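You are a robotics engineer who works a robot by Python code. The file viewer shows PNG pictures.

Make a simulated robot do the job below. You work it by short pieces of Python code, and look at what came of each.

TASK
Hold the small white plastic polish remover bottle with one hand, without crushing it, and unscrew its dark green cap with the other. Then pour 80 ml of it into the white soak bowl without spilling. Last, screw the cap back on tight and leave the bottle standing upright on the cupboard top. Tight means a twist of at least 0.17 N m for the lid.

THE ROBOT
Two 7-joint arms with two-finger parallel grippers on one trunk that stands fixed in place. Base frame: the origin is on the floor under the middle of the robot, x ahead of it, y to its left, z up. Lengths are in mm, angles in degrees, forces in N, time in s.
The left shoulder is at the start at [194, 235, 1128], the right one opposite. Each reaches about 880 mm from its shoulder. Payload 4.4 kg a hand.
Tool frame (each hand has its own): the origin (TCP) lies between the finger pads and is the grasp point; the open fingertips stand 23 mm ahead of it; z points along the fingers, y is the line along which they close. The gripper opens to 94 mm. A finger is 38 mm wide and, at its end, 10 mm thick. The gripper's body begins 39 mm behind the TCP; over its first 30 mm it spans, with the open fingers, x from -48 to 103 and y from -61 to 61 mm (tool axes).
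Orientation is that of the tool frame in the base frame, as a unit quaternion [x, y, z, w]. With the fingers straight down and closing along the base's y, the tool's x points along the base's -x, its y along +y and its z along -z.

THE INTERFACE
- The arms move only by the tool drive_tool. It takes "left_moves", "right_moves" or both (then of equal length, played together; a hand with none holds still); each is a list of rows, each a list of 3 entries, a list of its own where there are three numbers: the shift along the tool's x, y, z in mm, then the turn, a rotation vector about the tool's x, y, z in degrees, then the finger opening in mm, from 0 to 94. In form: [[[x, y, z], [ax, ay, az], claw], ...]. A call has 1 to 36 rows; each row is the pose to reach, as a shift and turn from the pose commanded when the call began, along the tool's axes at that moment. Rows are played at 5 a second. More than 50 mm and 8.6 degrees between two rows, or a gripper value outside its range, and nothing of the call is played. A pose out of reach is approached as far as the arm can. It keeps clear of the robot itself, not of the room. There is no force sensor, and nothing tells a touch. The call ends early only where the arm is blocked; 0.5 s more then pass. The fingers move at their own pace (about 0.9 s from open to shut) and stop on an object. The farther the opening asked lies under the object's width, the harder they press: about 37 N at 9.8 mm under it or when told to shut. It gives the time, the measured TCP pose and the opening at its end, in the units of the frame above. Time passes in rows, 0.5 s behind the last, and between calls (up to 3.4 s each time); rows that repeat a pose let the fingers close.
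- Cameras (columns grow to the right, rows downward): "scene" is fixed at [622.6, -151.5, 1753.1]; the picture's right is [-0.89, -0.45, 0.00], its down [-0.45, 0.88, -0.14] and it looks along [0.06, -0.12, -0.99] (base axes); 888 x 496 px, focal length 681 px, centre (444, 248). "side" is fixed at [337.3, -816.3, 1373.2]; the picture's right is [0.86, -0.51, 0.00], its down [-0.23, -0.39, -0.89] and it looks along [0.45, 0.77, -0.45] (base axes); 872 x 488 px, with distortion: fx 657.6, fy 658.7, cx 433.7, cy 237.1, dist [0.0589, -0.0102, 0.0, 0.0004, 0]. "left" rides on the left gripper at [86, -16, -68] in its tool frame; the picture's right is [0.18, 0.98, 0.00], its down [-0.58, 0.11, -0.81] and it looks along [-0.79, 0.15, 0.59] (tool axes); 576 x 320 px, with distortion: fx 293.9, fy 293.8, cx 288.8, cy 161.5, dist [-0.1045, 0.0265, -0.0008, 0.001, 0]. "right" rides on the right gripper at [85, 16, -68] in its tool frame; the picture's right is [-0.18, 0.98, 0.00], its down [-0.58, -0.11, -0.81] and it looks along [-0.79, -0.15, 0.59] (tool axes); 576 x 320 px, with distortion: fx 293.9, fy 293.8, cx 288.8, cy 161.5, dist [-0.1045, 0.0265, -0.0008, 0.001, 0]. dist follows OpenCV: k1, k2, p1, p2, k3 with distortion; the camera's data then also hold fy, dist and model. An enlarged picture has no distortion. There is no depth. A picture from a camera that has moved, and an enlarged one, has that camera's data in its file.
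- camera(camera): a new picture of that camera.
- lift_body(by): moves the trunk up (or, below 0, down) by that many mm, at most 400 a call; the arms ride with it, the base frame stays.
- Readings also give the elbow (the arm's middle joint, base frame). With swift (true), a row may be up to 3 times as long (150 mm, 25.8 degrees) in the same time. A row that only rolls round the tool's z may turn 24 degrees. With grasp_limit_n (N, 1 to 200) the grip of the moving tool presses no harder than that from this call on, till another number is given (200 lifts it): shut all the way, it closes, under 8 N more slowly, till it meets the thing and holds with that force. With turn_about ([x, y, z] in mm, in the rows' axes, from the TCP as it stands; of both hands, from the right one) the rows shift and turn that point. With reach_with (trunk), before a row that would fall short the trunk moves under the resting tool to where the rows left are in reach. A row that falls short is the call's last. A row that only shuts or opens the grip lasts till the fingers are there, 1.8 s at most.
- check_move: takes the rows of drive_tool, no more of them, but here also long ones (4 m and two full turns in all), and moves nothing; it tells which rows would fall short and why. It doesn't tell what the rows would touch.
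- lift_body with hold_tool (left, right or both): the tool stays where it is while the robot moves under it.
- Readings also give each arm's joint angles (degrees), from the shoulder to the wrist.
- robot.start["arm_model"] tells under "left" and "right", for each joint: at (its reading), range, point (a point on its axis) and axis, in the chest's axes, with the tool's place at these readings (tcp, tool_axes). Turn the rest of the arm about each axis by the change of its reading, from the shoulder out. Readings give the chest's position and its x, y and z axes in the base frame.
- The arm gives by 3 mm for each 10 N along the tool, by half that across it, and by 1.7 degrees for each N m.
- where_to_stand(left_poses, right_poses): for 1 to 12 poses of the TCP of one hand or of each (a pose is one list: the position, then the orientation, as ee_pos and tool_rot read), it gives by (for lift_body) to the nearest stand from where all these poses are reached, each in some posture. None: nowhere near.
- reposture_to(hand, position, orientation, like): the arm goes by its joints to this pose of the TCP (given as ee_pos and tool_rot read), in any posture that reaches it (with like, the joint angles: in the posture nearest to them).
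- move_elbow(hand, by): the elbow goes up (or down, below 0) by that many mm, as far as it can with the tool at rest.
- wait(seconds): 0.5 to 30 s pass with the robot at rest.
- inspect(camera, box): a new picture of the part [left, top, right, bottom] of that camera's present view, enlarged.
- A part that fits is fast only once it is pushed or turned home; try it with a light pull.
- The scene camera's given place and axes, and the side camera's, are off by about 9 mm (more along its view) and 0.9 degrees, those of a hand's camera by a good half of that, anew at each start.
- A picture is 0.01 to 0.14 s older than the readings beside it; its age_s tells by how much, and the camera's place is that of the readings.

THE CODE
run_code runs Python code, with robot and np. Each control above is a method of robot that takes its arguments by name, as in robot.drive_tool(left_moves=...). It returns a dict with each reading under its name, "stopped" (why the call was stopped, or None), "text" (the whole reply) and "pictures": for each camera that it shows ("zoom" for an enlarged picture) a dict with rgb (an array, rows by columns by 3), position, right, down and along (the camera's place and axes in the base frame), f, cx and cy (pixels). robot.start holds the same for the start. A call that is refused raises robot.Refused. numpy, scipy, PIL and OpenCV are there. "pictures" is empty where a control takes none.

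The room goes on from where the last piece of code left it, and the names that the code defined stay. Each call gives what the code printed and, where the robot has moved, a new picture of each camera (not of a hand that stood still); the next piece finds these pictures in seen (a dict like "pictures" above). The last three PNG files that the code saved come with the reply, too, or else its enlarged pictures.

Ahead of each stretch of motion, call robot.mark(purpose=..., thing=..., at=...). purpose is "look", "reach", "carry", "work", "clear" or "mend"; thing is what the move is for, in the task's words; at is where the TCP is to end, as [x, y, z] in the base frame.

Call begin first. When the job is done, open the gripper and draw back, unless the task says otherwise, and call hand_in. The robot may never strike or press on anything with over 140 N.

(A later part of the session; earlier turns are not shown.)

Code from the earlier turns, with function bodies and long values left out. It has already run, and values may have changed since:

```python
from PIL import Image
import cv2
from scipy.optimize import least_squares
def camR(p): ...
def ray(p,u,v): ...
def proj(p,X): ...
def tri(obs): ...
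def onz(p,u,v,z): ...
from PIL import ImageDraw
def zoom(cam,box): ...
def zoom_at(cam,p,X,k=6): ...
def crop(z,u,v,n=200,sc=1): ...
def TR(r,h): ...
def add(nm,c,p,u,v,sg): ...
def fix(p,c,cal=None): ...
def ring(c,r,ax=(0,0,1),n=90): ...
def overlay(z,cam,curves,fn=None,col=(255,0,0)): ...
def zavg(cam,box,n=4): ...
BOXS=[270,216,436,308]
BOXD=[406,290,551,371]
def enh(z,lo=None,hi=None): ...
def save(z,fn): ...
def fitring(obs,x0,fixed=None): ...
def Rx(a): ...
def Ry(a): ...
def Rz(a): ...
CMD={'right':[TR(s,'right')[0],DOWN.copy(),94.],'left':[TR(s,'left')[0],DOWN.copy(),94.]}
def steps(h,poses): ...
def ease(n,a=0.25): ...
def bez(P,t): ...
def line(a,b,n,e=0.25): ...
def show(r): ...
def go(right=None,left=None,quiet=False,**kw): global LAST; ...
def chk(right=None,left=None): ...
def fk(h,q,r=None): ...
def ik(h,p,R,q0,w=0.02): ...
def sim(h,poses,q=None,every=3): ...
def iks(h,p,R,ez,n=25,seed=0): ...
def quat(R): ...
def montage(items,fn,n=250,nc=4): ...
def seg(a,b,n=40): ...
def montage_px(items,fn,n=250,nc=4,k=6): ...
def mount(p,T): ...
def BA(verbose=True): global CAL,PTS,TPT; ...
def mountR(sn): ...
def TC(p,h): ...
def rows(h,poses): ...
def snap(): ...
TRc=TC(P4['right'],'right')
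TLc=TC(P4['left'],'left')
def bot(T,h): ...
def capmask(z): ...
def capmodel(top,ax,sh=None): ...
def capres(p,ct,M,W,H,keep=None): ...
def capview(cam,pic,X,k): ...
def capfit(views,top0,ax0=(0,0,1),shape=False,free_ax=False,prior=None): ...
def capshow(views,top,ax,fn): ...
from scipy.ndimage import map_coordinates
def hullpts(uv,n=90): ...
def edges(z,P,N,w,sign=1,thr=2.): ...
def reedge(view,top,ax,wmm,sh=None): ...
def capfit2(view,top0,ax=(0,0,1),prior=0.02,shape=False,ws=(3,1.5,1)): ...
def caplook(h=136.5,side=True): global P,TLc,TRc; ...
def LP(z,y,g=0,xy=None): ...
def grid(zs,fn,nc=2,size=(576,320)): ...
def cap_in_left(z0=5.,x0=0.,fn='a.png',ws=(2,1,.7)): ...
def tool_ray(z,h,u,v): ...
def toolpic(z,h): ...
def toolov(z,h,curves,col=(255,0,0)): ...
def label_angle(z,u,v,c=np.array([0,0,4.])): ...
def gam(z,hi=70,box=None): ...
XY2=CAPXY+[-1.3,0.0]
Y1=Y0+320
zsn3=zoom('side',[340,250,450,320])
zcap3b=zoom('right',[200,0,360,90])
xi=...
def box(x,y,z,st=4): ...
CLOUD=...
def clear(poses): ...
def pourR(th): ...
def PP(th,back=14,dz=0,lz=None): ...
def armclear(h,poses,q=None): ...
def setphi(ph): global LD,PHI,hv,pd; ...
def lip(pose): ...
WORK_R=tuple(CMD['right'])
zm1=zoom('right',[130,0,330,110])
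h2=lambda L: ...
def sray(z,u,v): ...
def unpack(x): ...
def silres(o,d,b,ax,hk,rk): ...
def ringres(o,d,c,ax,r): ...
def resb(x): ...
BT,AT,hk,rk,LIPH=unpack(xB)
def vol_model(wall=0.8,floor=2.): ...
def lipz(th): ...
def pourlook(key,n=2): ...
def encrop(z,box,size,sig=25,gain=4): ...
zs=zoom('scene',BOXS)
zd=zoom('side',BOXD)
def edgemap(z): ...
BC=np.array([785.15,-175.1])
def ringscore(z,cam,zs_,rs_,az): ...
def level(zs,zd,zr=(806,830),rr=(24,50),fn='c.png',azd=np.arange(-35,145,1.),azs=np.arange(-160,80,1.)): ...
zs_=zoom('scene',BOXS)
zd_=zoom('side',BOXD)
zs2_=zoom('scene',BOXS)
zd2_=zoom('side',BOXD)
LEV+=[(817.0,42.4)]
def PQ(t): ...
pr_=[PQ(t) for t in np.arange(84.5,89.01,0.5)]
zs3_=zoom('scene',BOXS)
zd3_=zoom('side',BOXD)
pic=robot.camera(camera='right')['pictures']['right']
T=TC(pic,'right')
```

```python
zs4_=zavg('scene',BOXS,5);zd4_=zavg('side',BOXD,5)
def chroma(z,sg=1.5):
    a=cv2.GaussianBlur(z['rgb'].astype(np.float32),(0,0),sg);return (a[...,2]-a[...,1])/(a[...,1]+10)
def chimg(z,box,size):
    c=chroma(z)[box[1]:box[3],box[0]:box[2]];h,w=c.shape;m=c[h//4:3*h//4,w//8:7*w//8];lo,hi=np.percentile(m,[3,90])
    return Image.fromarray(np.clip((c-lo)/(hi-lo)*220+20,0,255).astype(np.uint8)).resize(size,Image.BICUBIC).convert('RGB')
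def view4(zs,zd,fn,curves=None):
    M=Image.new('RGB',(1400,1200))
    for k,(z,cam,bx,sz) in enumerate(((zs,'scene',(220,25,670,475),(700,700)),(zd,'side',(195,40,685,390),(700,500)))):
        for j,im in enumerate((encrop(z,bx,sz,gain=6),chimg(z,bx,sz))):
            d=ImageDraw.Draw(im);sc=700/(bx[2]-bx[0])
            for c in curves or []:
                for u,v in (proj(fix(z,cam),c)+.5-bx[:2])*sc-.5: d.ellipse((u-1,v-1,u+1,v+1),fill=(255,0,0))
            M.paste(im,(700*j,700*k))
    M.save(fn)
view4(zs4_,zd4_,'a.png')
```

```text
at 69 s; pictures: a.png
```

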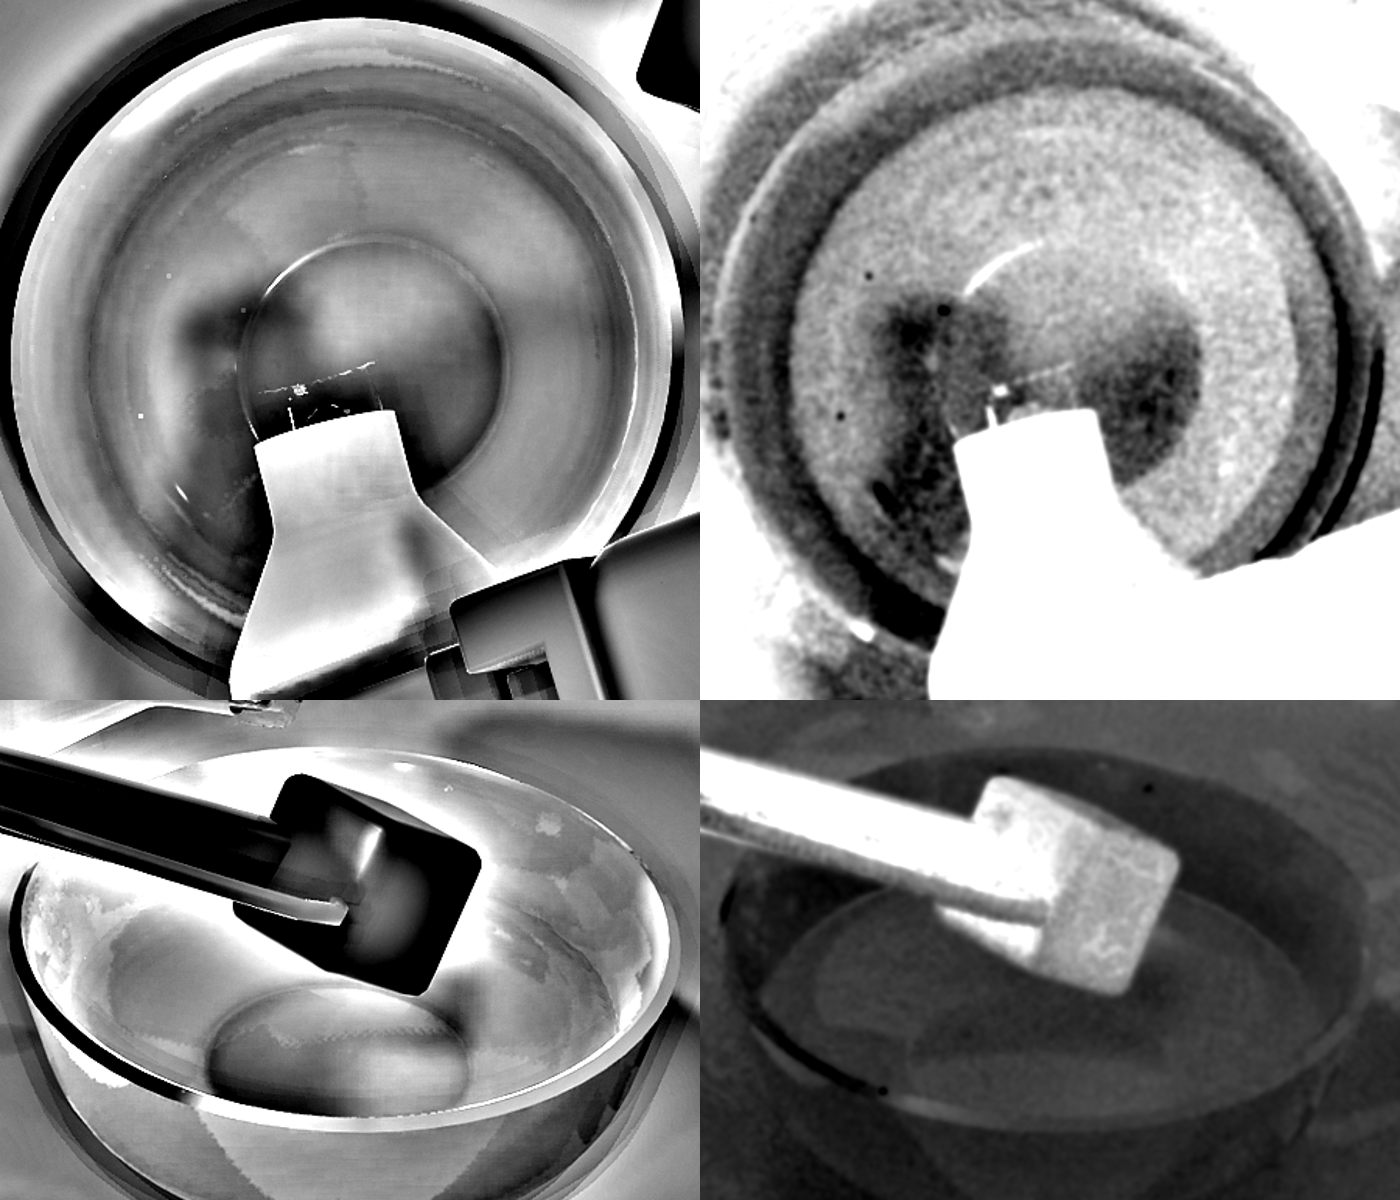

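```python
def ringstep(z,cam,Z,Rr,az):
    c=chroma(z,1.5);g=cv2.GaussianBlur(z['rgb'].astype(np.float32).mean(2),(0,0),1.5);bad=cv2.dilate(((g<85)|(c>np.median(c[150:330,330:560])+0.04)).astype(np.uint8),np.ones((9,9),np.uint8)).astype(np.float32)
    p=fix(z,cam);a=np.radians(az);S=np.zeros((len(Z),len(Rr)));C0=proj(p,np.r_[BC,820])[0]
    for i,zz in enumerate(Z):
        X=np.stack([BC[0]+np.outer(Rr,np.cos(a)),BC[1]+np.outer(Rr,np.sin(a)),np.full((len(Rr),len(a)),zz)],-1)
        uv=proj(p,X.reshape(-1,3)).reshape(len(Rr),-1,2);t=np.gradient(uv,axis=1);n=np.stack([t[...,1],-t[...,0]],-1);n/=np.linalg.norm(n,axis=-1)[...,None]
        n*=np.sign(((uv-C0)*n).sum(-1))[...,None];f=lambda im,Q:map_coordinates(im,[Q[...,1],Q[...,0]],order=1)
        d=np.clip(f(c,uv-2.5*n)-f(c,uv+2.5*n),-.02,.03)*(f(bad,uv)<.5);S[i]=d.mean(1)
    return S
def level2(zs,zd,zr,rr):
    Z=np.arange(*zr,0.1);Rr=np.arange(*rr,0.1)
    A=ringstep(zs,'scene',Z,Rr,np.arange(-170,90,1.5));B=ringstep(zd,'side',Z,Rr,np.arange(-35,145,1.))
    S=A/A.max()+B/B.max();i,j=np.unravel_index(S.argmax(),S.shape)
    ia,ja=np.unravel_index(A.argmax(),A.shape);ib,jb=np.unravel_index(B.argmax(),B.shape)
    print('joint z,r',round(Z[i],2),round(Rr[j],2),'scene only',round(Z[ia],2),round(Rr[ja],2),'side only',round(Z[ib],2),round(Rr[jb],2));return Z[i],Rr[j]
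l1=level2(zs,zd,(807,815),(26,33));l2=level2(zs_,zd_,(807,815),(26,33));l3=level2(zs2_,zd2_,(813,821),(39,46));l4=level2(zs3_,zd3_,(817,828),(43,50));l5=level2(zs4_,zd4_,(817,828),(43,50))
view4(zs4_,zd4_,'a.png',[ring(np.r_[BC,l5[0]],l5[1],n=48)])
zw=zoom('right',[290,20,520,220]);Image.fromarray(enh(zw)['rgb'].astype(np.uint8)).resize((1152,640),Image.LANCZOS).save('b.png')
```

```text
joint z,r 810.3 29.5 scene only 807.0 29.6 side only 810.4 29.5
joint z,r 811.5 30.7 scene only 809.8 30.8 side only 811.1 31.2
joint z,r 816.9 42.8 scene only 815.8 43.0 side only 817.8 42.2
joint z,r 822.1 45.7 scene only 822.8 45.6 side only 819.6 48.0
joint z,r 823.9 45.7 scene only 823.2 45.7 side only 823.4 46.2
at 69 s; pictures: a.png, b.png
```

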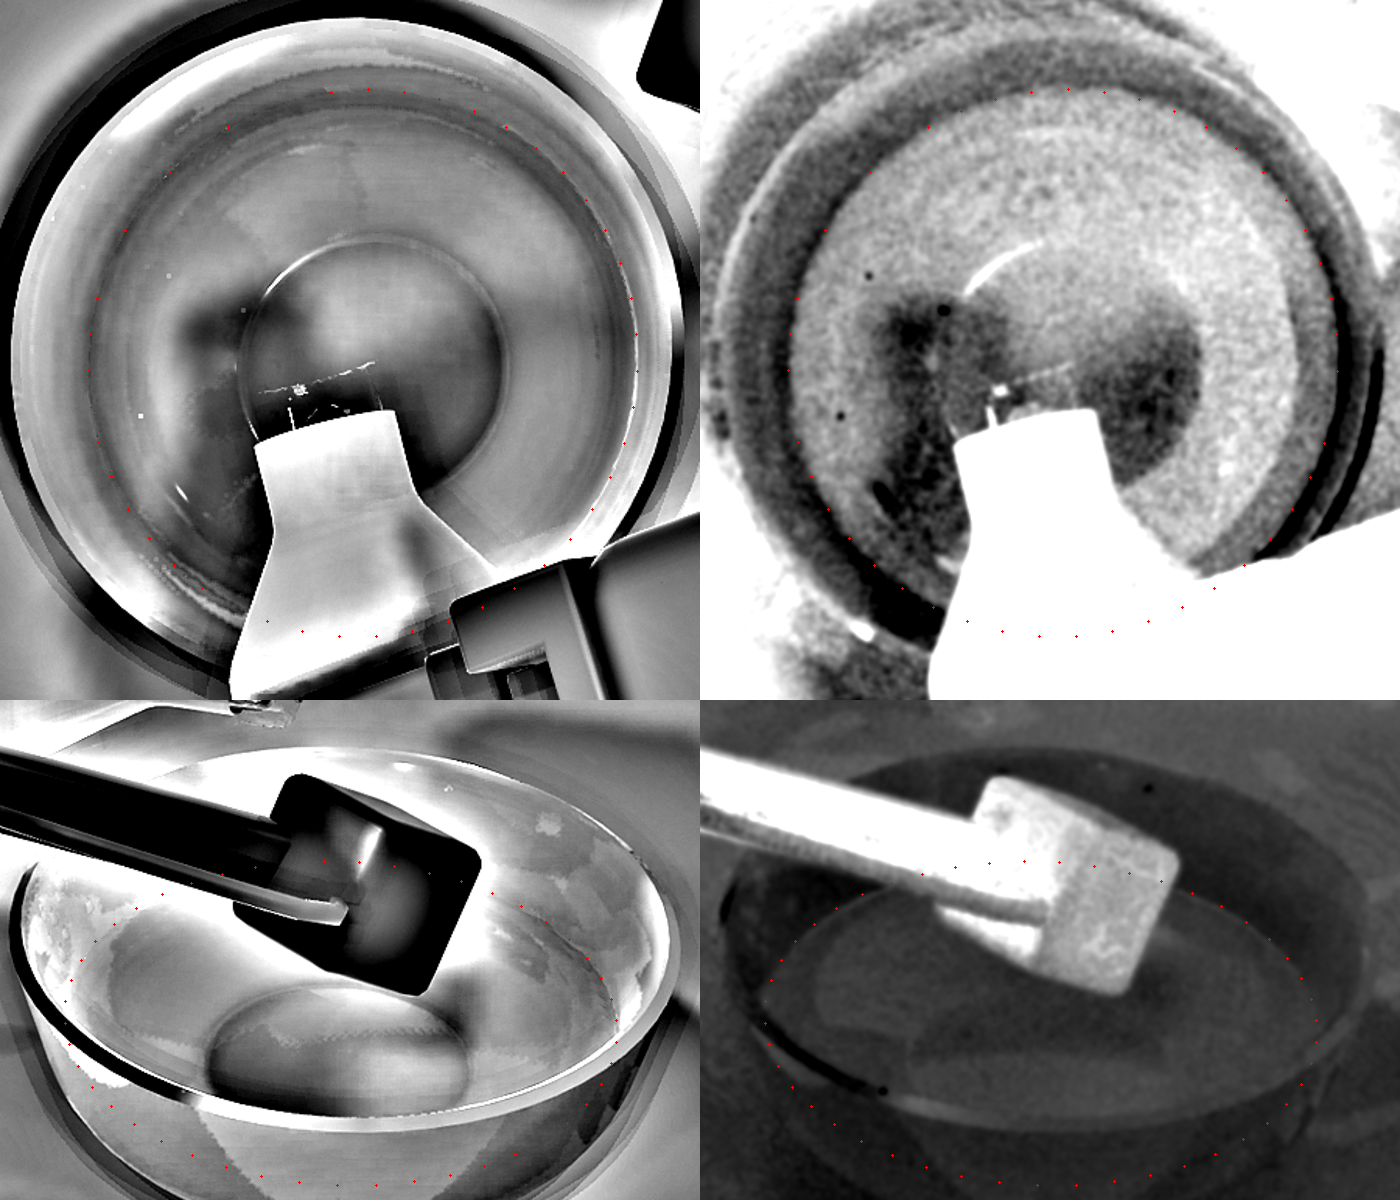

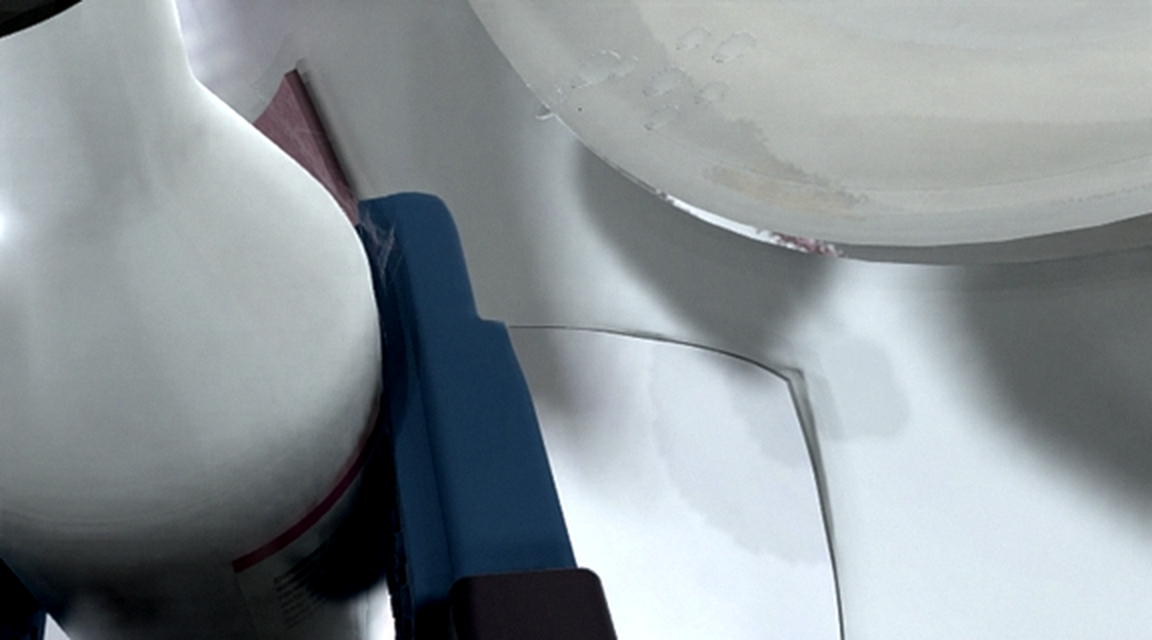

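```python
zs5_=zavg('scene',BOXS,10);zd5_=zavg('side',BOXD,12);zr5_=zavg('right',[400,0,576,98],10)
def chshow(z,lo,hi,sg=1.2,curves=[],cam=None,sc=1.5):
    c=chroma(z,sg);im=Image.fromarray(np.clip((c-lo)/(hi-lo)*255,0,255).astype(np.uint8)).convert('RGB');im=im.resize((int(im.width*sc),int(im.height*sc)),Image.BICUBIC);d=ImageDraw.Draw(im)
    for cu,col in curves:
        for u,v in (proj(fix(z,cam),cu)+.5)*sc-.5: d.ellipse((u-1,v-1,u+1,v+1),fill=col)
    return im
c=chroma(zd5_);print(np.percentile(c[200:320,280:600],[5,25,50,75]),c[110,560],c[150,600])
cur=[(ring(np.r_[BC,823.6],45.7,n=40),(255,0,0))]
chshow(zd5_,-0.05,0.01,curves=cur,cam='side').save('a.png')
c=chroma(zr5_);lo,hi=np.percentile(c[0:200,150:570],[2,99]);print(lo,hi)
chshow(zr5_,lo,hi,curves=[(ring(np.r_[BC,823.6],45.7,n=90),(255,0,0)),(ring(xi[:3],xi[3]),(0,255,0))],cam='right',sc=2).save('b.png')
print(level2(zs5_,zd5_,(819,827),(44,49)))
```

```text
[-0.03 -0.02 -0.02 -0.02] -0.024368204 -0.029425843
-0.021143453419208525 0.0017095316271297512
joint z,r 823.9 45.7 scene only 823.4 45.7 side only 823.4 46.2
(np.float64(823.9000000000011), np.float64(45.700000000000024))
at 69 s; pictures: a.png, b.png
```

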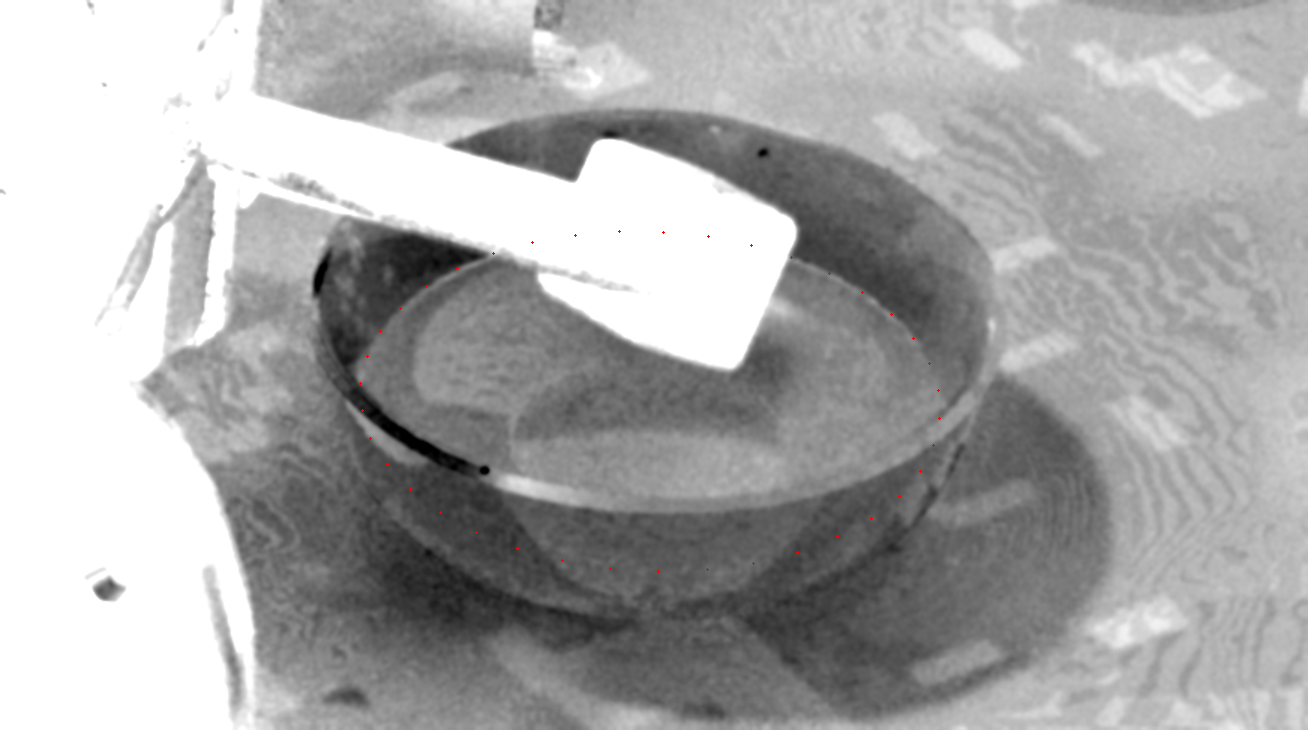

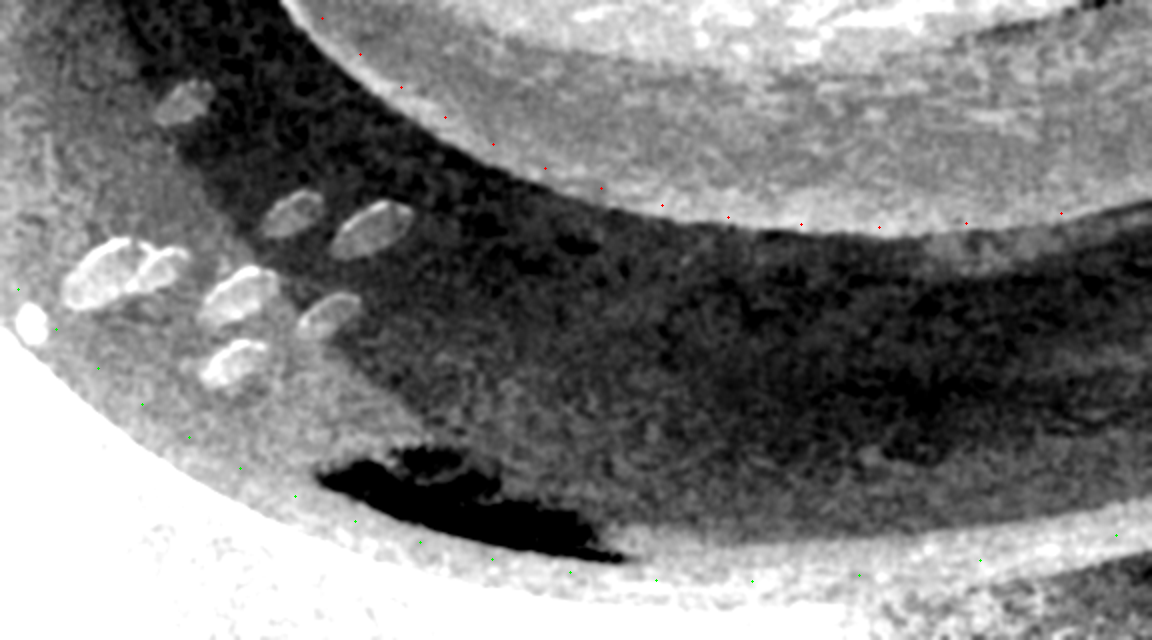

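```python
r=go(right=[PQ(89.3),PQ(89.55)])
pic=robot.camera(camera='right')['pictures']['right'];T=TC(pic,'right');print('tilt',np.degrees(np.arccos((T[1]@AT)[2])))
save(zoom('side',[406,262,576,372]),'a.png')
```

```text
t 69.8 stopped None
right [ 730.4 -118.   890. ] dp [ 0.5  -0.35 -1.69] drot [-0.2  -0.29  0.04] gap 45.5 q [60.0, 56.6, -40.5, 109.6, 42.6, -28.6, -67.9] el [403.9, -492.2, 937.7]
left [ 620.1  -10.  1072.8] dp [ 0.1  0.  -2.2] drot [-0.15  0.17 -0.03] gap 26.8 q [134.8, 48.3, -89.7, 102.0, 111.7, -81.2, 161.3] el [529.2, 324.6, 1277.9]
chest [145.1, 0.7, 1118.1]
tilt 89.1142329812504
at 70 s; pictures: scene, side, a.png
```

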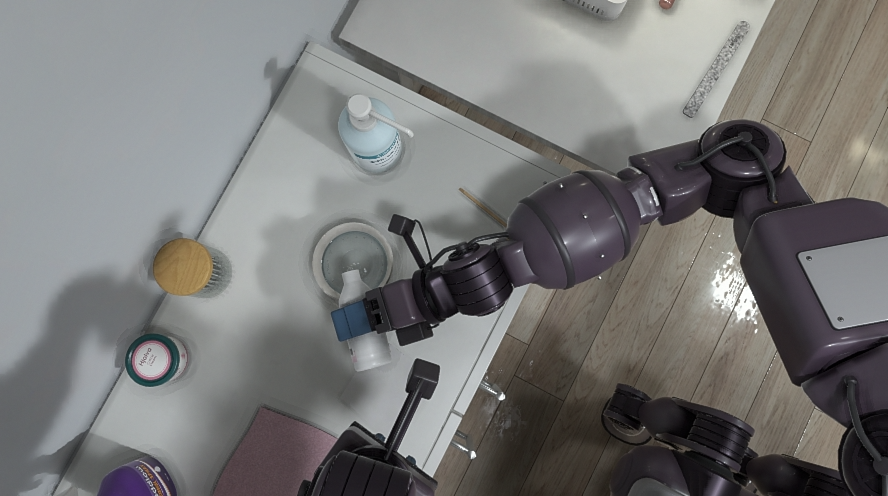

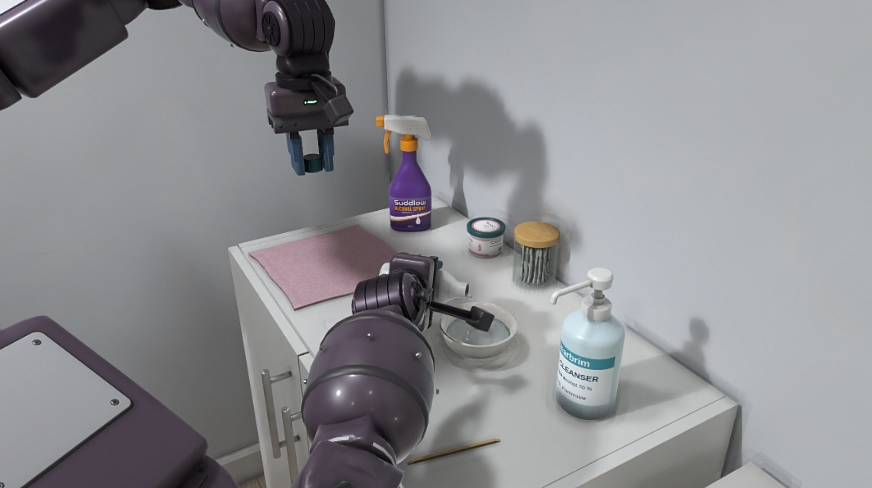

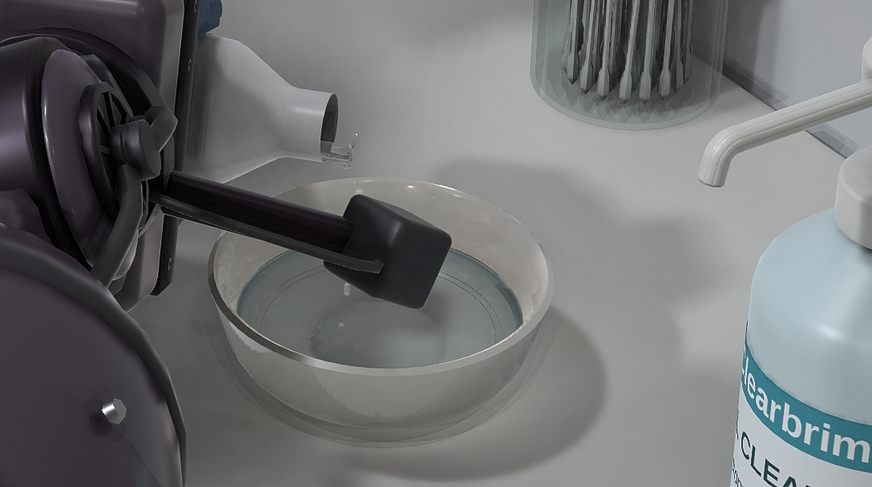

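```python
zs6_=zavg('scene',BOXS,6);zd6_=zavg('side',BOXD,8)
l6=level2(zs6_,zd6_,(819,828),(44,49))
def volume(z):
    zz=np.linspace(806.4,z,400);r=np.interp(zz,[806.4,810.2,811.4,817.1,823.8,842],[22.7,29.4,31.2,42.8,45.8,52.9]);return np.trapezoid(np.pi*r*r,zz)/1000
print(volume(823.9),volume(l6[0]))
chshow(zd6_,-0.05,0.01,curves=[(ring(np.r_[BC,l6[0]],l6[1],n=40),(255,0,0))],cam='side').save('a.png')
```

```text
joint z,r 825.6 47.5 scene only 826.8 47.5 side only 825.3 47.1
78.30673082492119 89.6917730820416
at 74 s; pictures: a.png
```

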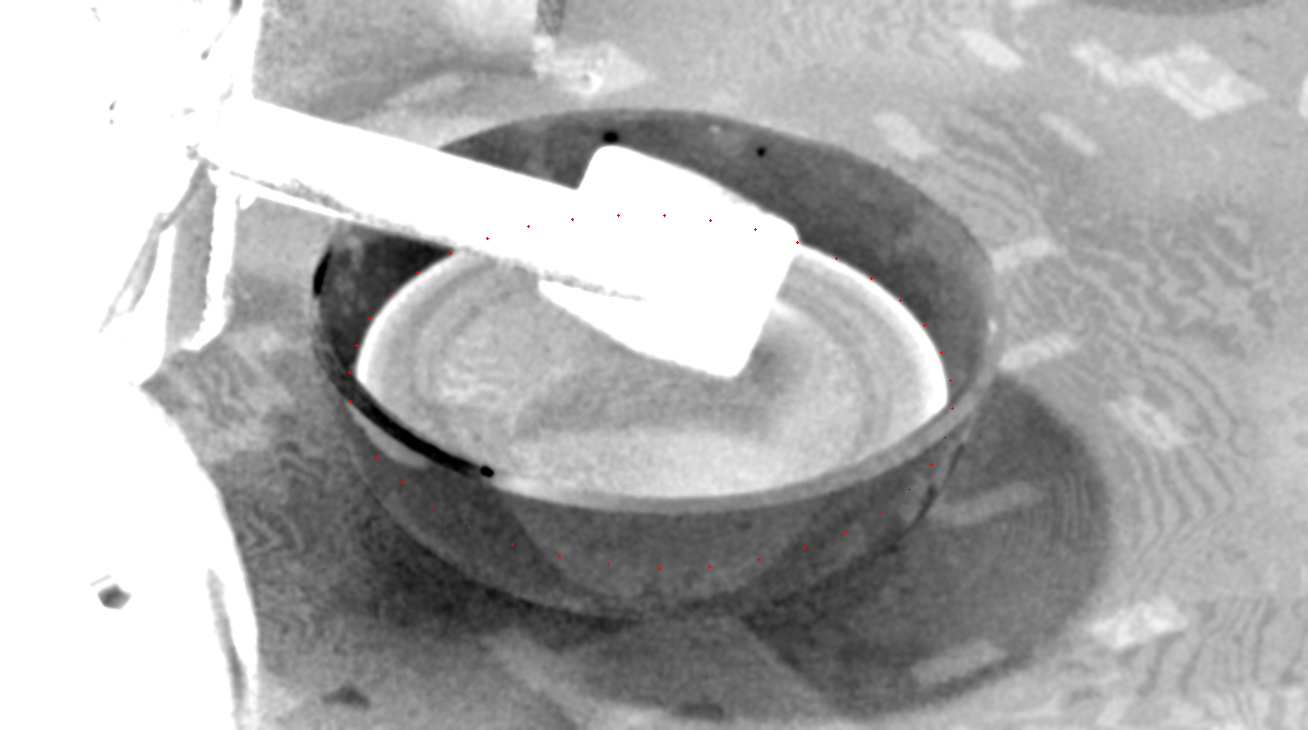

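```python
zs7_=zavg('scene',BOXS,3);zd7_=zavg('side',BOXD,3)
def lum_edge(z,cam,z0,r0,az,w=8):
    p=fix(z,cam);a=np.radians(az);X=np.stack([BC[0]+r0*np.cos(a),BC[1]+r0*np.sin(a),np.full(len(a),z0)],1);uv=proj(p,X)
    t=np.gradient(uv,axis=0);n=np.stack([t[:,1],-t[:,0]],1);n/=np.linalg.norm(n,axis=1)[:,None];n*=np.sign(((uv-proj(p,np.r_[BC,z0])[0])*n).sum(1))[:,None]
    return edges(z,uv,n,w)
es=lum_edge(zs7_,'scene',824.5,46.3,np.arange(-150,80,5.));ed=np.vstack([lum_edge(zd7_,'side',824.5,46.3,np.arange(-25,22,3.)),lum_edge(zd7_,'side',824.5,46.3,np.arange(95,135,3.))])
print(fitring([(fix(zs7_,'scene'),es),(fix(zd7_,'side'),ed)],[785,-175,824,46]))
print(fitring([(fix(zs7_,'scene'),es),(fix(zd7_,'side'),ed)],[785,-175,824,46],fixed=BC))
for z,e,fn in((zs7_,es,'a.png'),(zd7_,ed,'b.png')):
    im=Image.fromarray(enh(z,40,180)['rgb'].astype(np.uint8)).resize((z['rgb'].shape[1]*3//2,z['rgb'].shape[0]*3//2),Image.BICUBIC);d=ImageDraw.Draw(im)
    for u,v in (e+.5)*1.5-.5: d.point((u,v),fill=(255,0,0))
    im.save(fn)
```

```text
(array([ 785.24, -175.04,  826.29,   46.59]), np.float64(3.429423994882421))
(array([ 785.24, -175.05,  826.3 ,   46.59]), np.float64(3.424485159497637))
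at 75 s; pictures: a.png, b.png
```

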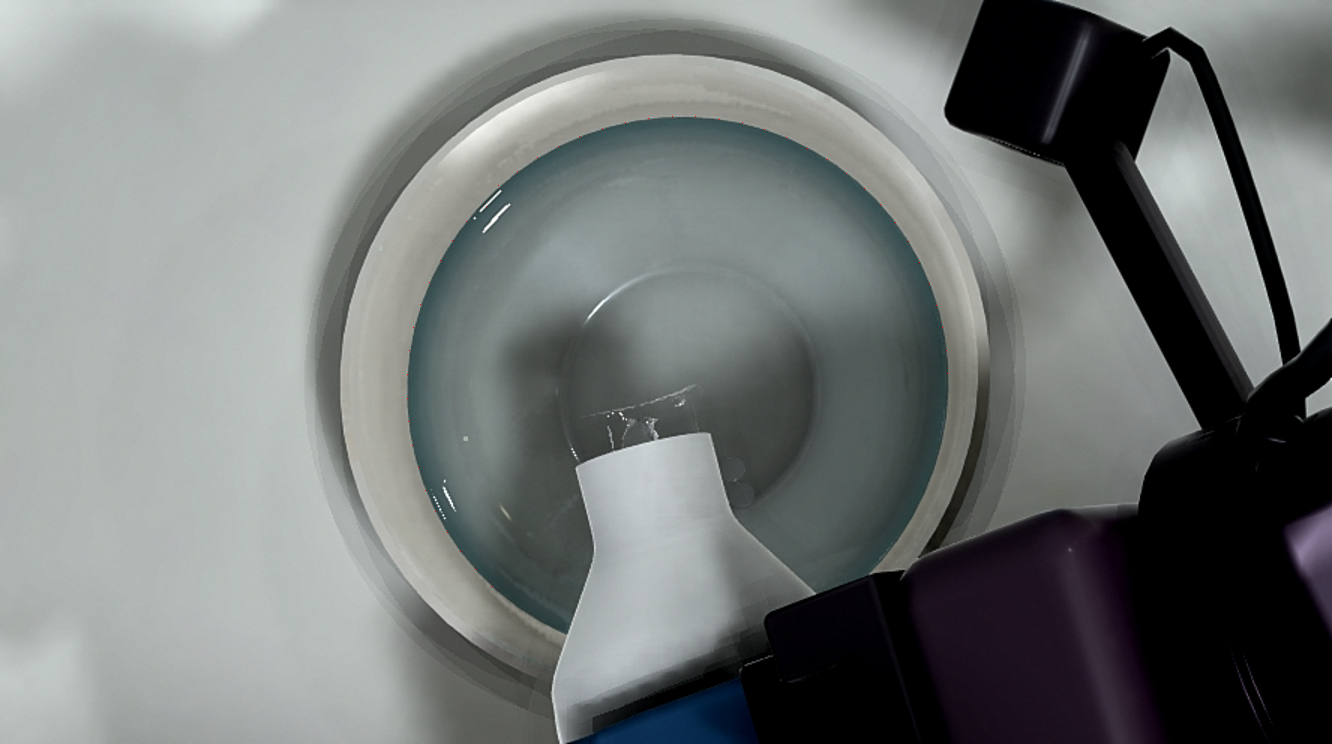

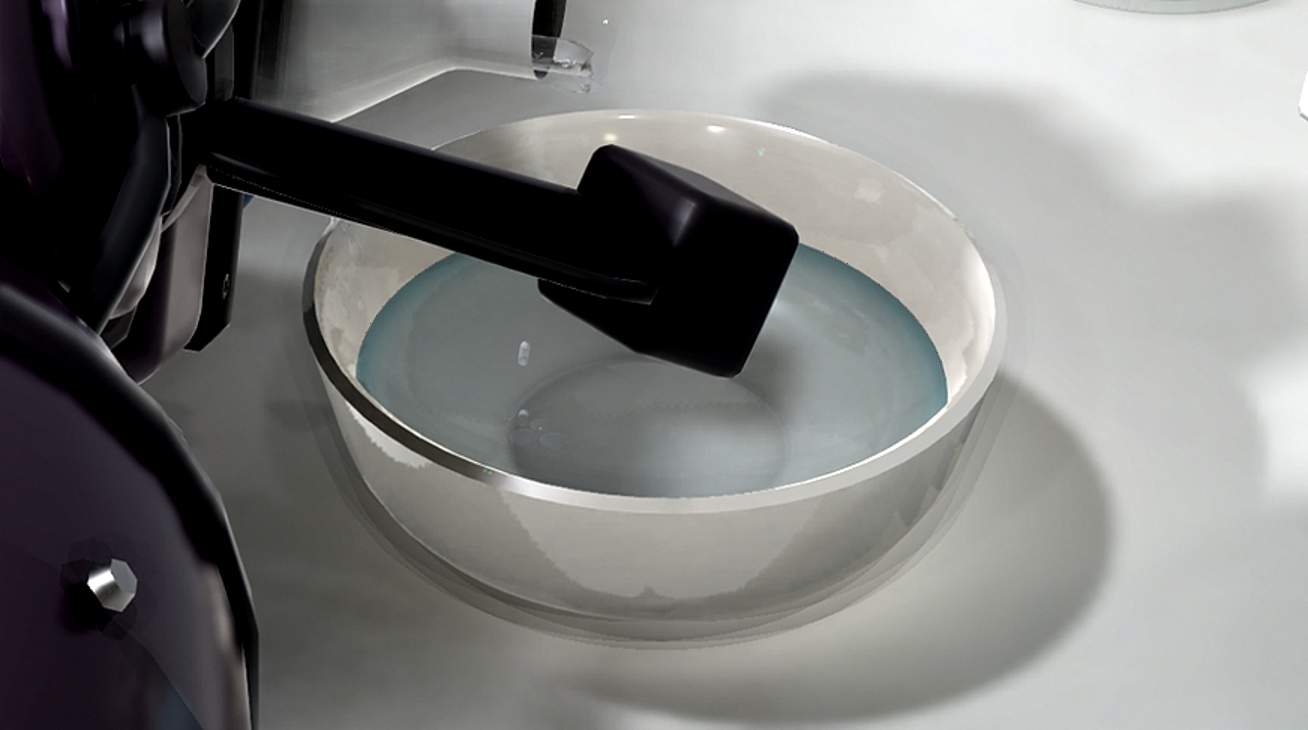

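```python
ths=[87,82,76,69,62,55,48,41]
pr_=[PP(t,np.interp(t,[41,55,76,89.55],[26,23,22,18]),lz=max(lipz(t)+2,884)) for t in ths]
e=pr_[-1];tr=ease(11,0.35);tr=np.linspace(0,1,12)[1:];tr=1-(1-tr)**1.6
pr_+=[(bez([e[0],e[0]+[-5,-10,14],WORK_R[0]+[25,20,22],WORK_R[0]],t),pourR(41*(1-t)**1.5),0) for t in tr]
b=CMD['left'];HV=np.r_[XY2,992.]
pl_=[tuple(b)]*8+[(bez([b[0],np.r_[XY2,1085],np.r_[XY2,1085],HV],t),b[1],0) for t in ease(14,0.3)]
pr_+=[pr_[-1]]*(len(pl_)-len(pr_))
from scipy.spatial import cKDTree
LC=np.vstack([box((-28,28),(-56,56),(-95,-39),6),box((-48,-28),(-20,20),(-95,-50),6),box((-19,19),(-36,36),(-39,24.5)),box((80,122),(-38,2),(-105,-62),6)])
RC=np.vstack([CLOUD['hand'],CLOUD['bottle'],ring(BT+AT*134,11,AT)])
print([round(cKDTree(a[0]+RC@a[1].T).query(c[0]+LC@c[1].T)[0].min()) for a,c in zip(pr_,pl_)])
print(clear(pr_),steps('right',pr_),steps('left',pl_))
chk(right=pr_,left=pl_)
robot.mark(purpose='carry',thing='polish remover bottle and its cap back together',at=[float(x) for x in WORK_R[0]])
r=go(right=pr_,left=pl_)
```

```text
[125, 123, 121, 122, 125, 127, 124, 122, 111, 103, 100, 69, 51, 40, 34, 29, 24, 18, 17, 17, 17, 15]
{'bottle': (np.float64(17.6), np.float64(22.1)), 'hand': (np.float64(30.3), np.float64(8.0))} (np.float64(11.826525008686447), np.float64(8.383195364543072)) (np.float64(28.756288587916682), np.float64(0.0))
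every row is in reach
t 79.4 stopped None
right [ 655.7 -167.3  881. ] dp [ 0.4  -0.59  1.  ] drot [0.01 0.13 0.04] gap 45.5 q [46.2, 60.1, -44.8, 125.1, -33.4, -45.1, -92.3] el [335.9, -528.3, 910.9]
left [ 658.2 -164.2  992. ] dp [1.4 2.  0. ] drot [-0.08  0.09 -0.03] gap 26.8 q [131.5, 21.9, -92.7, 74.4, 109.3, -77.8, 159.0] el [551.8, 161.8, 1213.3]
chest [146.3, 0.2, 1116.0]
at 79 s; pictures: scene, right, left, side
```

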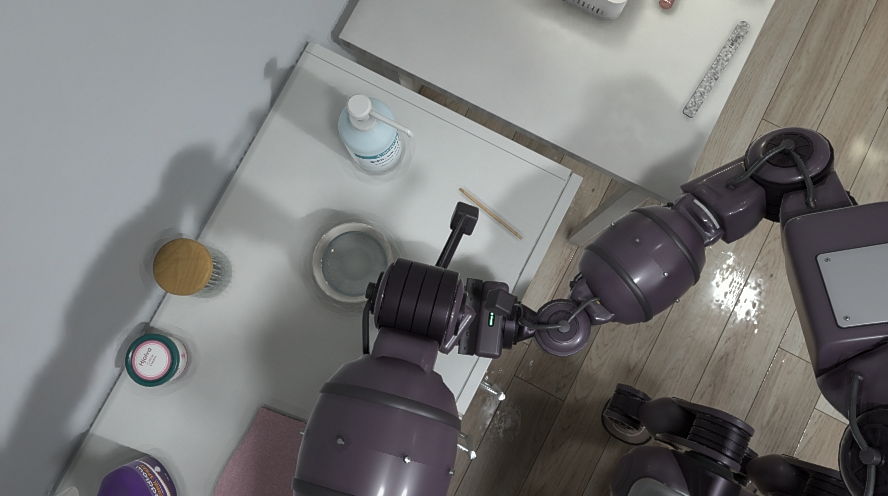

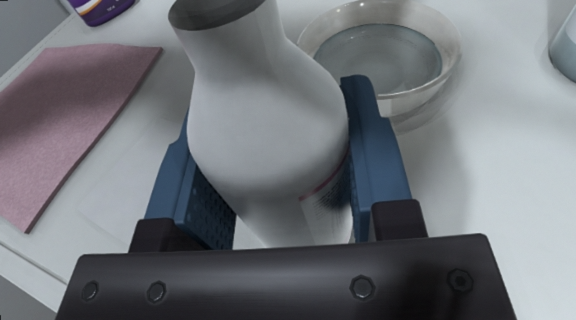

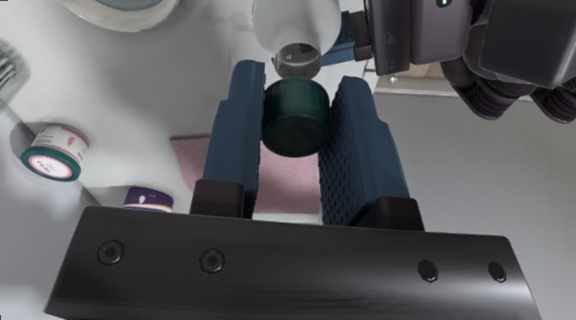

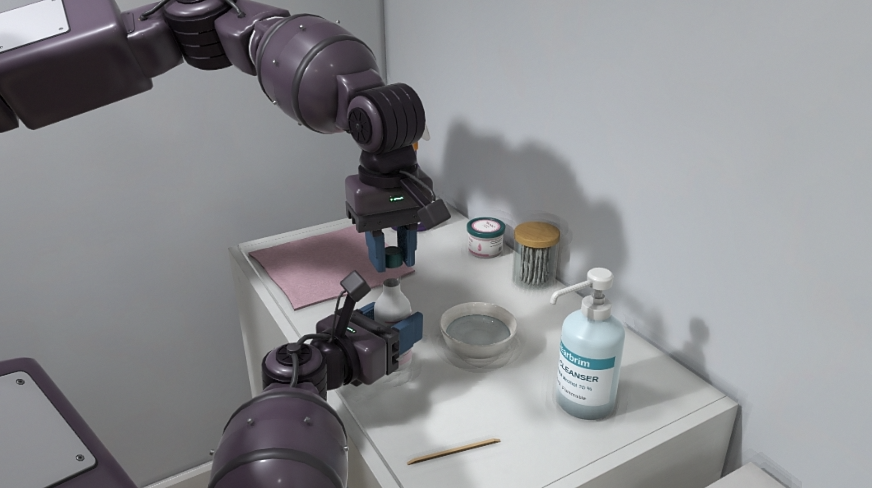

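```python
caplook()
zd8_=zavg('side',BOXD,3);zsp=zavg('side',[370,270,560,400],4);zrb=zavg('right',[290,0,490,140],3)
zn_l=zavg('left',[235,20,365,125],2);zn_s=zavg('side',[340,235,450,320],2);zn_r=zoom('right',[130,0,330,110])
ed=lum_edge(zd8_,'side',826.3,46.6,np.arange(-25,135,3.))
print(fitring([(fix(zs7_,'scene'),es),(fix(zd8_,'side'),ed)],[785,-175,824,46]))
grid([enh(zd8_,40,190),enh(zrb,40,200),enh(zsp,70,190),chshow(zsp,-0.05,0.02)],'a.png',size=(720,400))
print(cap_in_left(fn='c.png'))
grid([zn_l,zn_s,zn_r,zm1],'b.png')
```

```text
r [ 656.97 -166.26  880.26] [1.67 0.45 0.26] l [ 657.71 -163.69  992.49] [0.91 2.51 0.49]
(array([ 785.47, -175.03,  824.4 ,   46.64]), np.float64(3.207409728712313))
[0.74 0.09 4.77]
at 79 s; pictures: a.png, c.png, b.png
```

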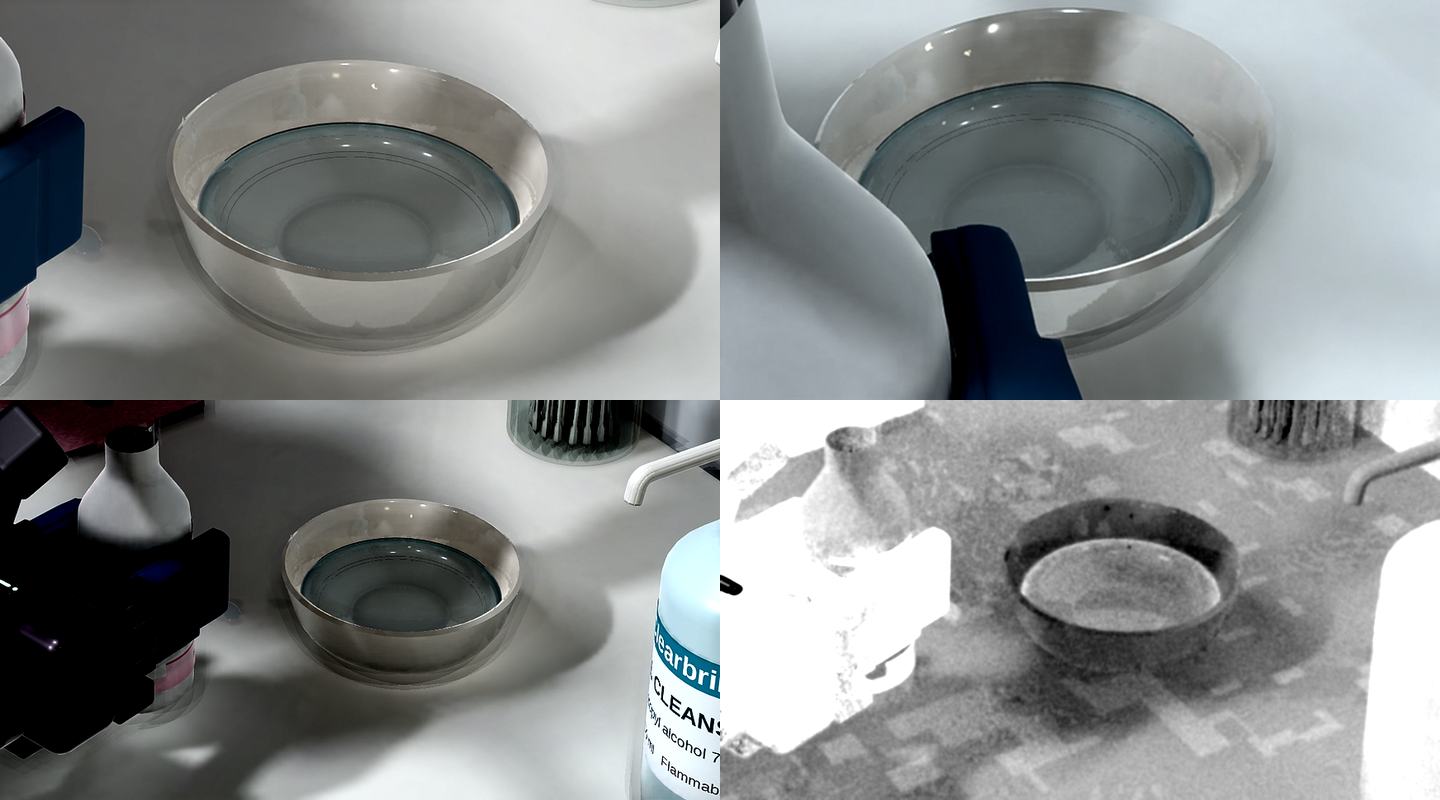

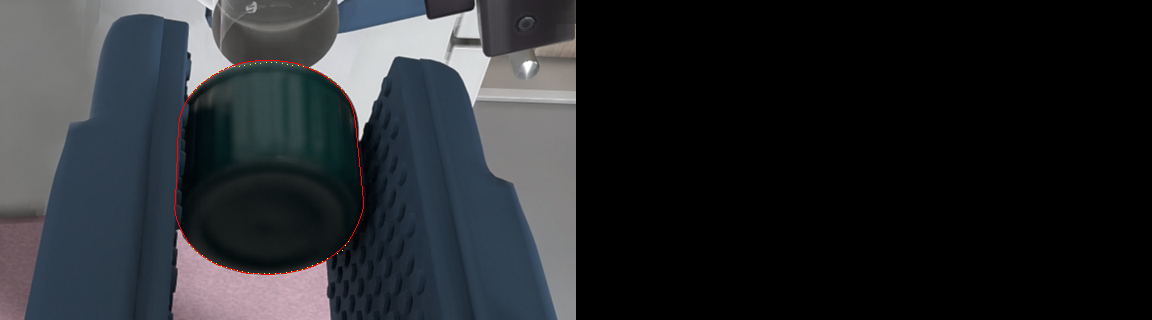

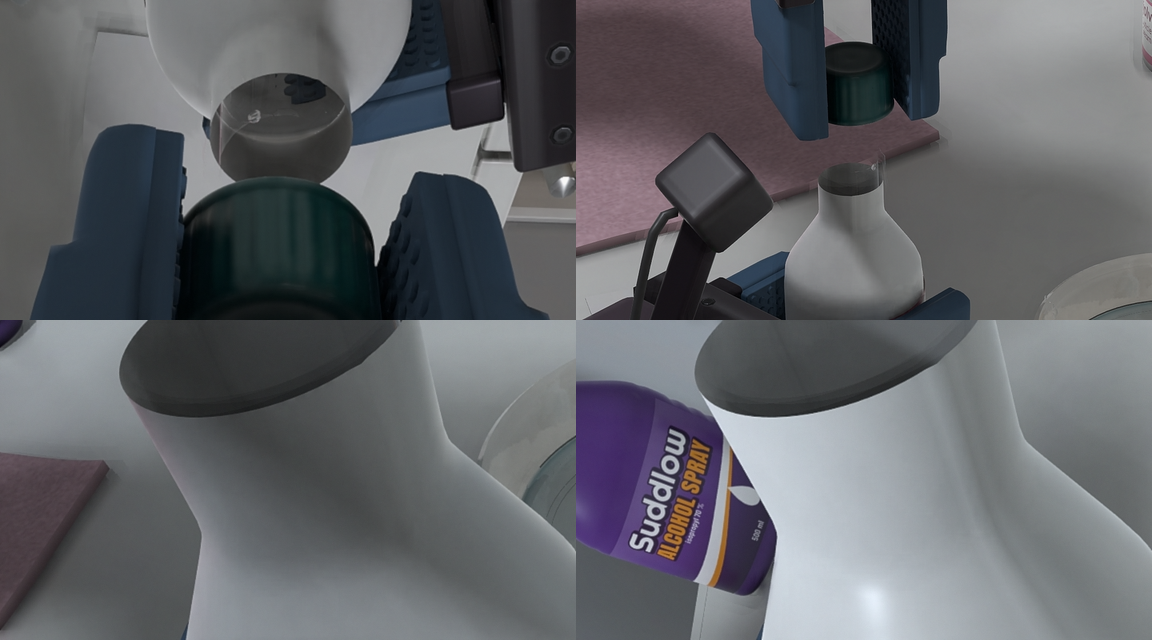

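```python
def neckfit(views,c0,r=10.9,w=(2.5,1.2,.8)):
    c=np.array(c0,float)
    for ww in w:
        ob=[]
        for cam,z,keep in views:
            p=fix(z,cam);Pp,N=hullpts(proj(p,ring(c,r)),80);k=keep(N);ob.append((p,edges(z,Pp[k],N[k],ww*p['f']/np.linalg.norm(c-p['position']),sign=1,thr=1.)))
        def res(x): return np.concatenate([capres(p,e,ring(x,r),0,0) for p,e in ob]+[(x-c0)*0.02])
        c=least_squares(res,c,loss='cauchy',jac=lambda x:np.array([(res(x+d)-res(x-d))/0.1 for d in np.eye(3)*0.05]).T).x
    return c,ob
c0=TRc[0]+TRc[1]@(BT+AT*LIPH);print('neck by right hand',c0,'in left tool',TLc[1].T@(c0-TLc[0]))
c,ob=neckfit([('left',zn_l,lambda N:N[:,1]<0.8)],c0);print('neck by left cam',c,TLc[1].T@(c-TLc[0]))
a=overlay(zn_l,'left',[ring(c,10.9),ring(TLc[0]+TLc[1]@[0.74,0.09,(TLc[1].T@(c-TLc[0]))[2]],10.9,n=30)])
v,x,e=capfit2(('side',zn_s,None),TLc[0]+TLc[1]@[0.74,0.09,4.77],prior=0.5);print('cap side',x[:3],'cap by left',TLc[0]+TLc[1]@[0.74,0.09,4.77])
cs,ob=neckfit([('side',zn_s,lambda N:N[:,1]>-2)],c);print('neck side',cs)
b=overlay(zn_s,'side',[ring(cs,10.9),capmodel(x[:3],[0,0,1.])[::3]])
grid([a,b],'a.png',size=(720,400))
```

```text
neck by right hand [ 657.6  -165.76  942.52] in left tool [ 2.01 -0.17 49.98]
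neck by left cam [ 655.68 -164.84  942.71] [ 1.37  1.86 49.79]
cap side [ 664.94 -152.65  981.44] cap by left [ 657.51 -164.41  987.73]
neck side [ 660.3  -157.58  937.62]
at 79 s; pictures: a.png
```

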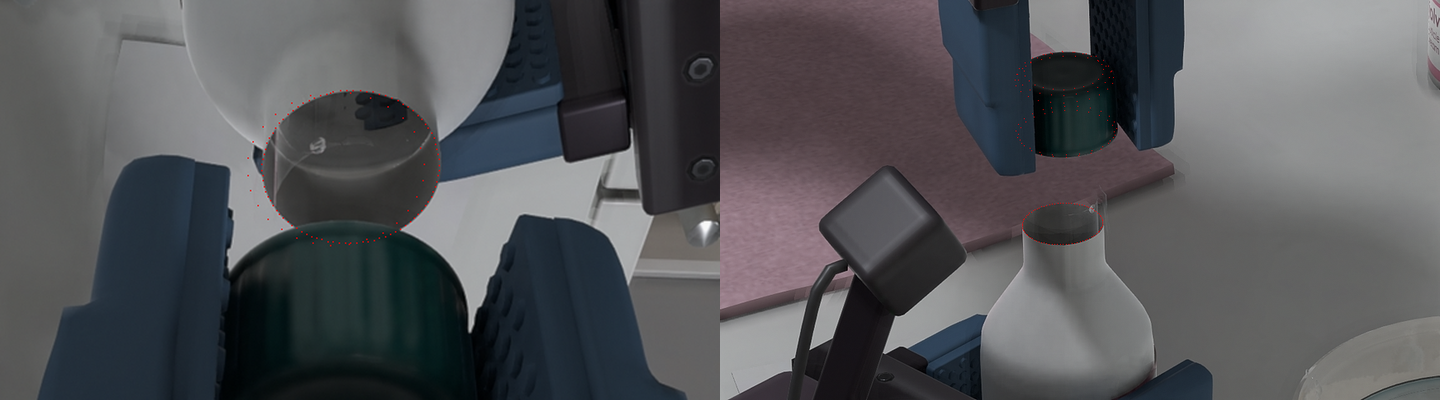

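```python
XY3=XY2+[-1.8,-0.4]
robot.mark(purpose='work',thing='dark green cap',at=[float(XY3[0]),float(XY3[1]),960])
pl_=[LP(z,Y1,xy=XY2+(XY3-XY2)*t) for z,t in [(989,.6),(984,1),(978.5,1),(973.5,1),(969.5,1),(966.5,1),(964.3,1),(963,1)]]
r=go(left=pl_)
caplook()
zsn5=zoom('side',[340,250,450,320]);zcap5b=zoom('right',[200,0,360,90])
print(cap_in_left(fn='c.png'))
grid([zcap3b,zcap5b,zsn3,zsn5],'a.png')
```

```text
t 81.3 stopped None
right [ 655.7 -167.4  880.9] dp [ 0.4  -0.69  0.9 ] drot [ 0.05 -0.03  0.2 ] gap 45.3 q [46.2, 60.1, -44.8, 125.1, -33.6, -45.0, -92.1] el [335.9, -528.3, 910.9]
left [ 654.9 -166.1  962.4] dp [-0.1  0.5 -0.6] drot [-0.23  0.26 -0.03] gap 26.8 q [129.2, 21.0, -93.6, 74.7, 107.4, -75.8, 159.7] el [554.9, 159.1, 1200.6]
chest [146.3, 0.4, 1116.0]
r [ 656.87 -166.31  880.15] [1.57 0.4  0.15] l [ 655.39 -163.24  962.15] [ 0.39  3.36 -0.85]
[0.84 0.14 4.71]
at 81 s; pictures: scene, left, side, c.png, a.png
```

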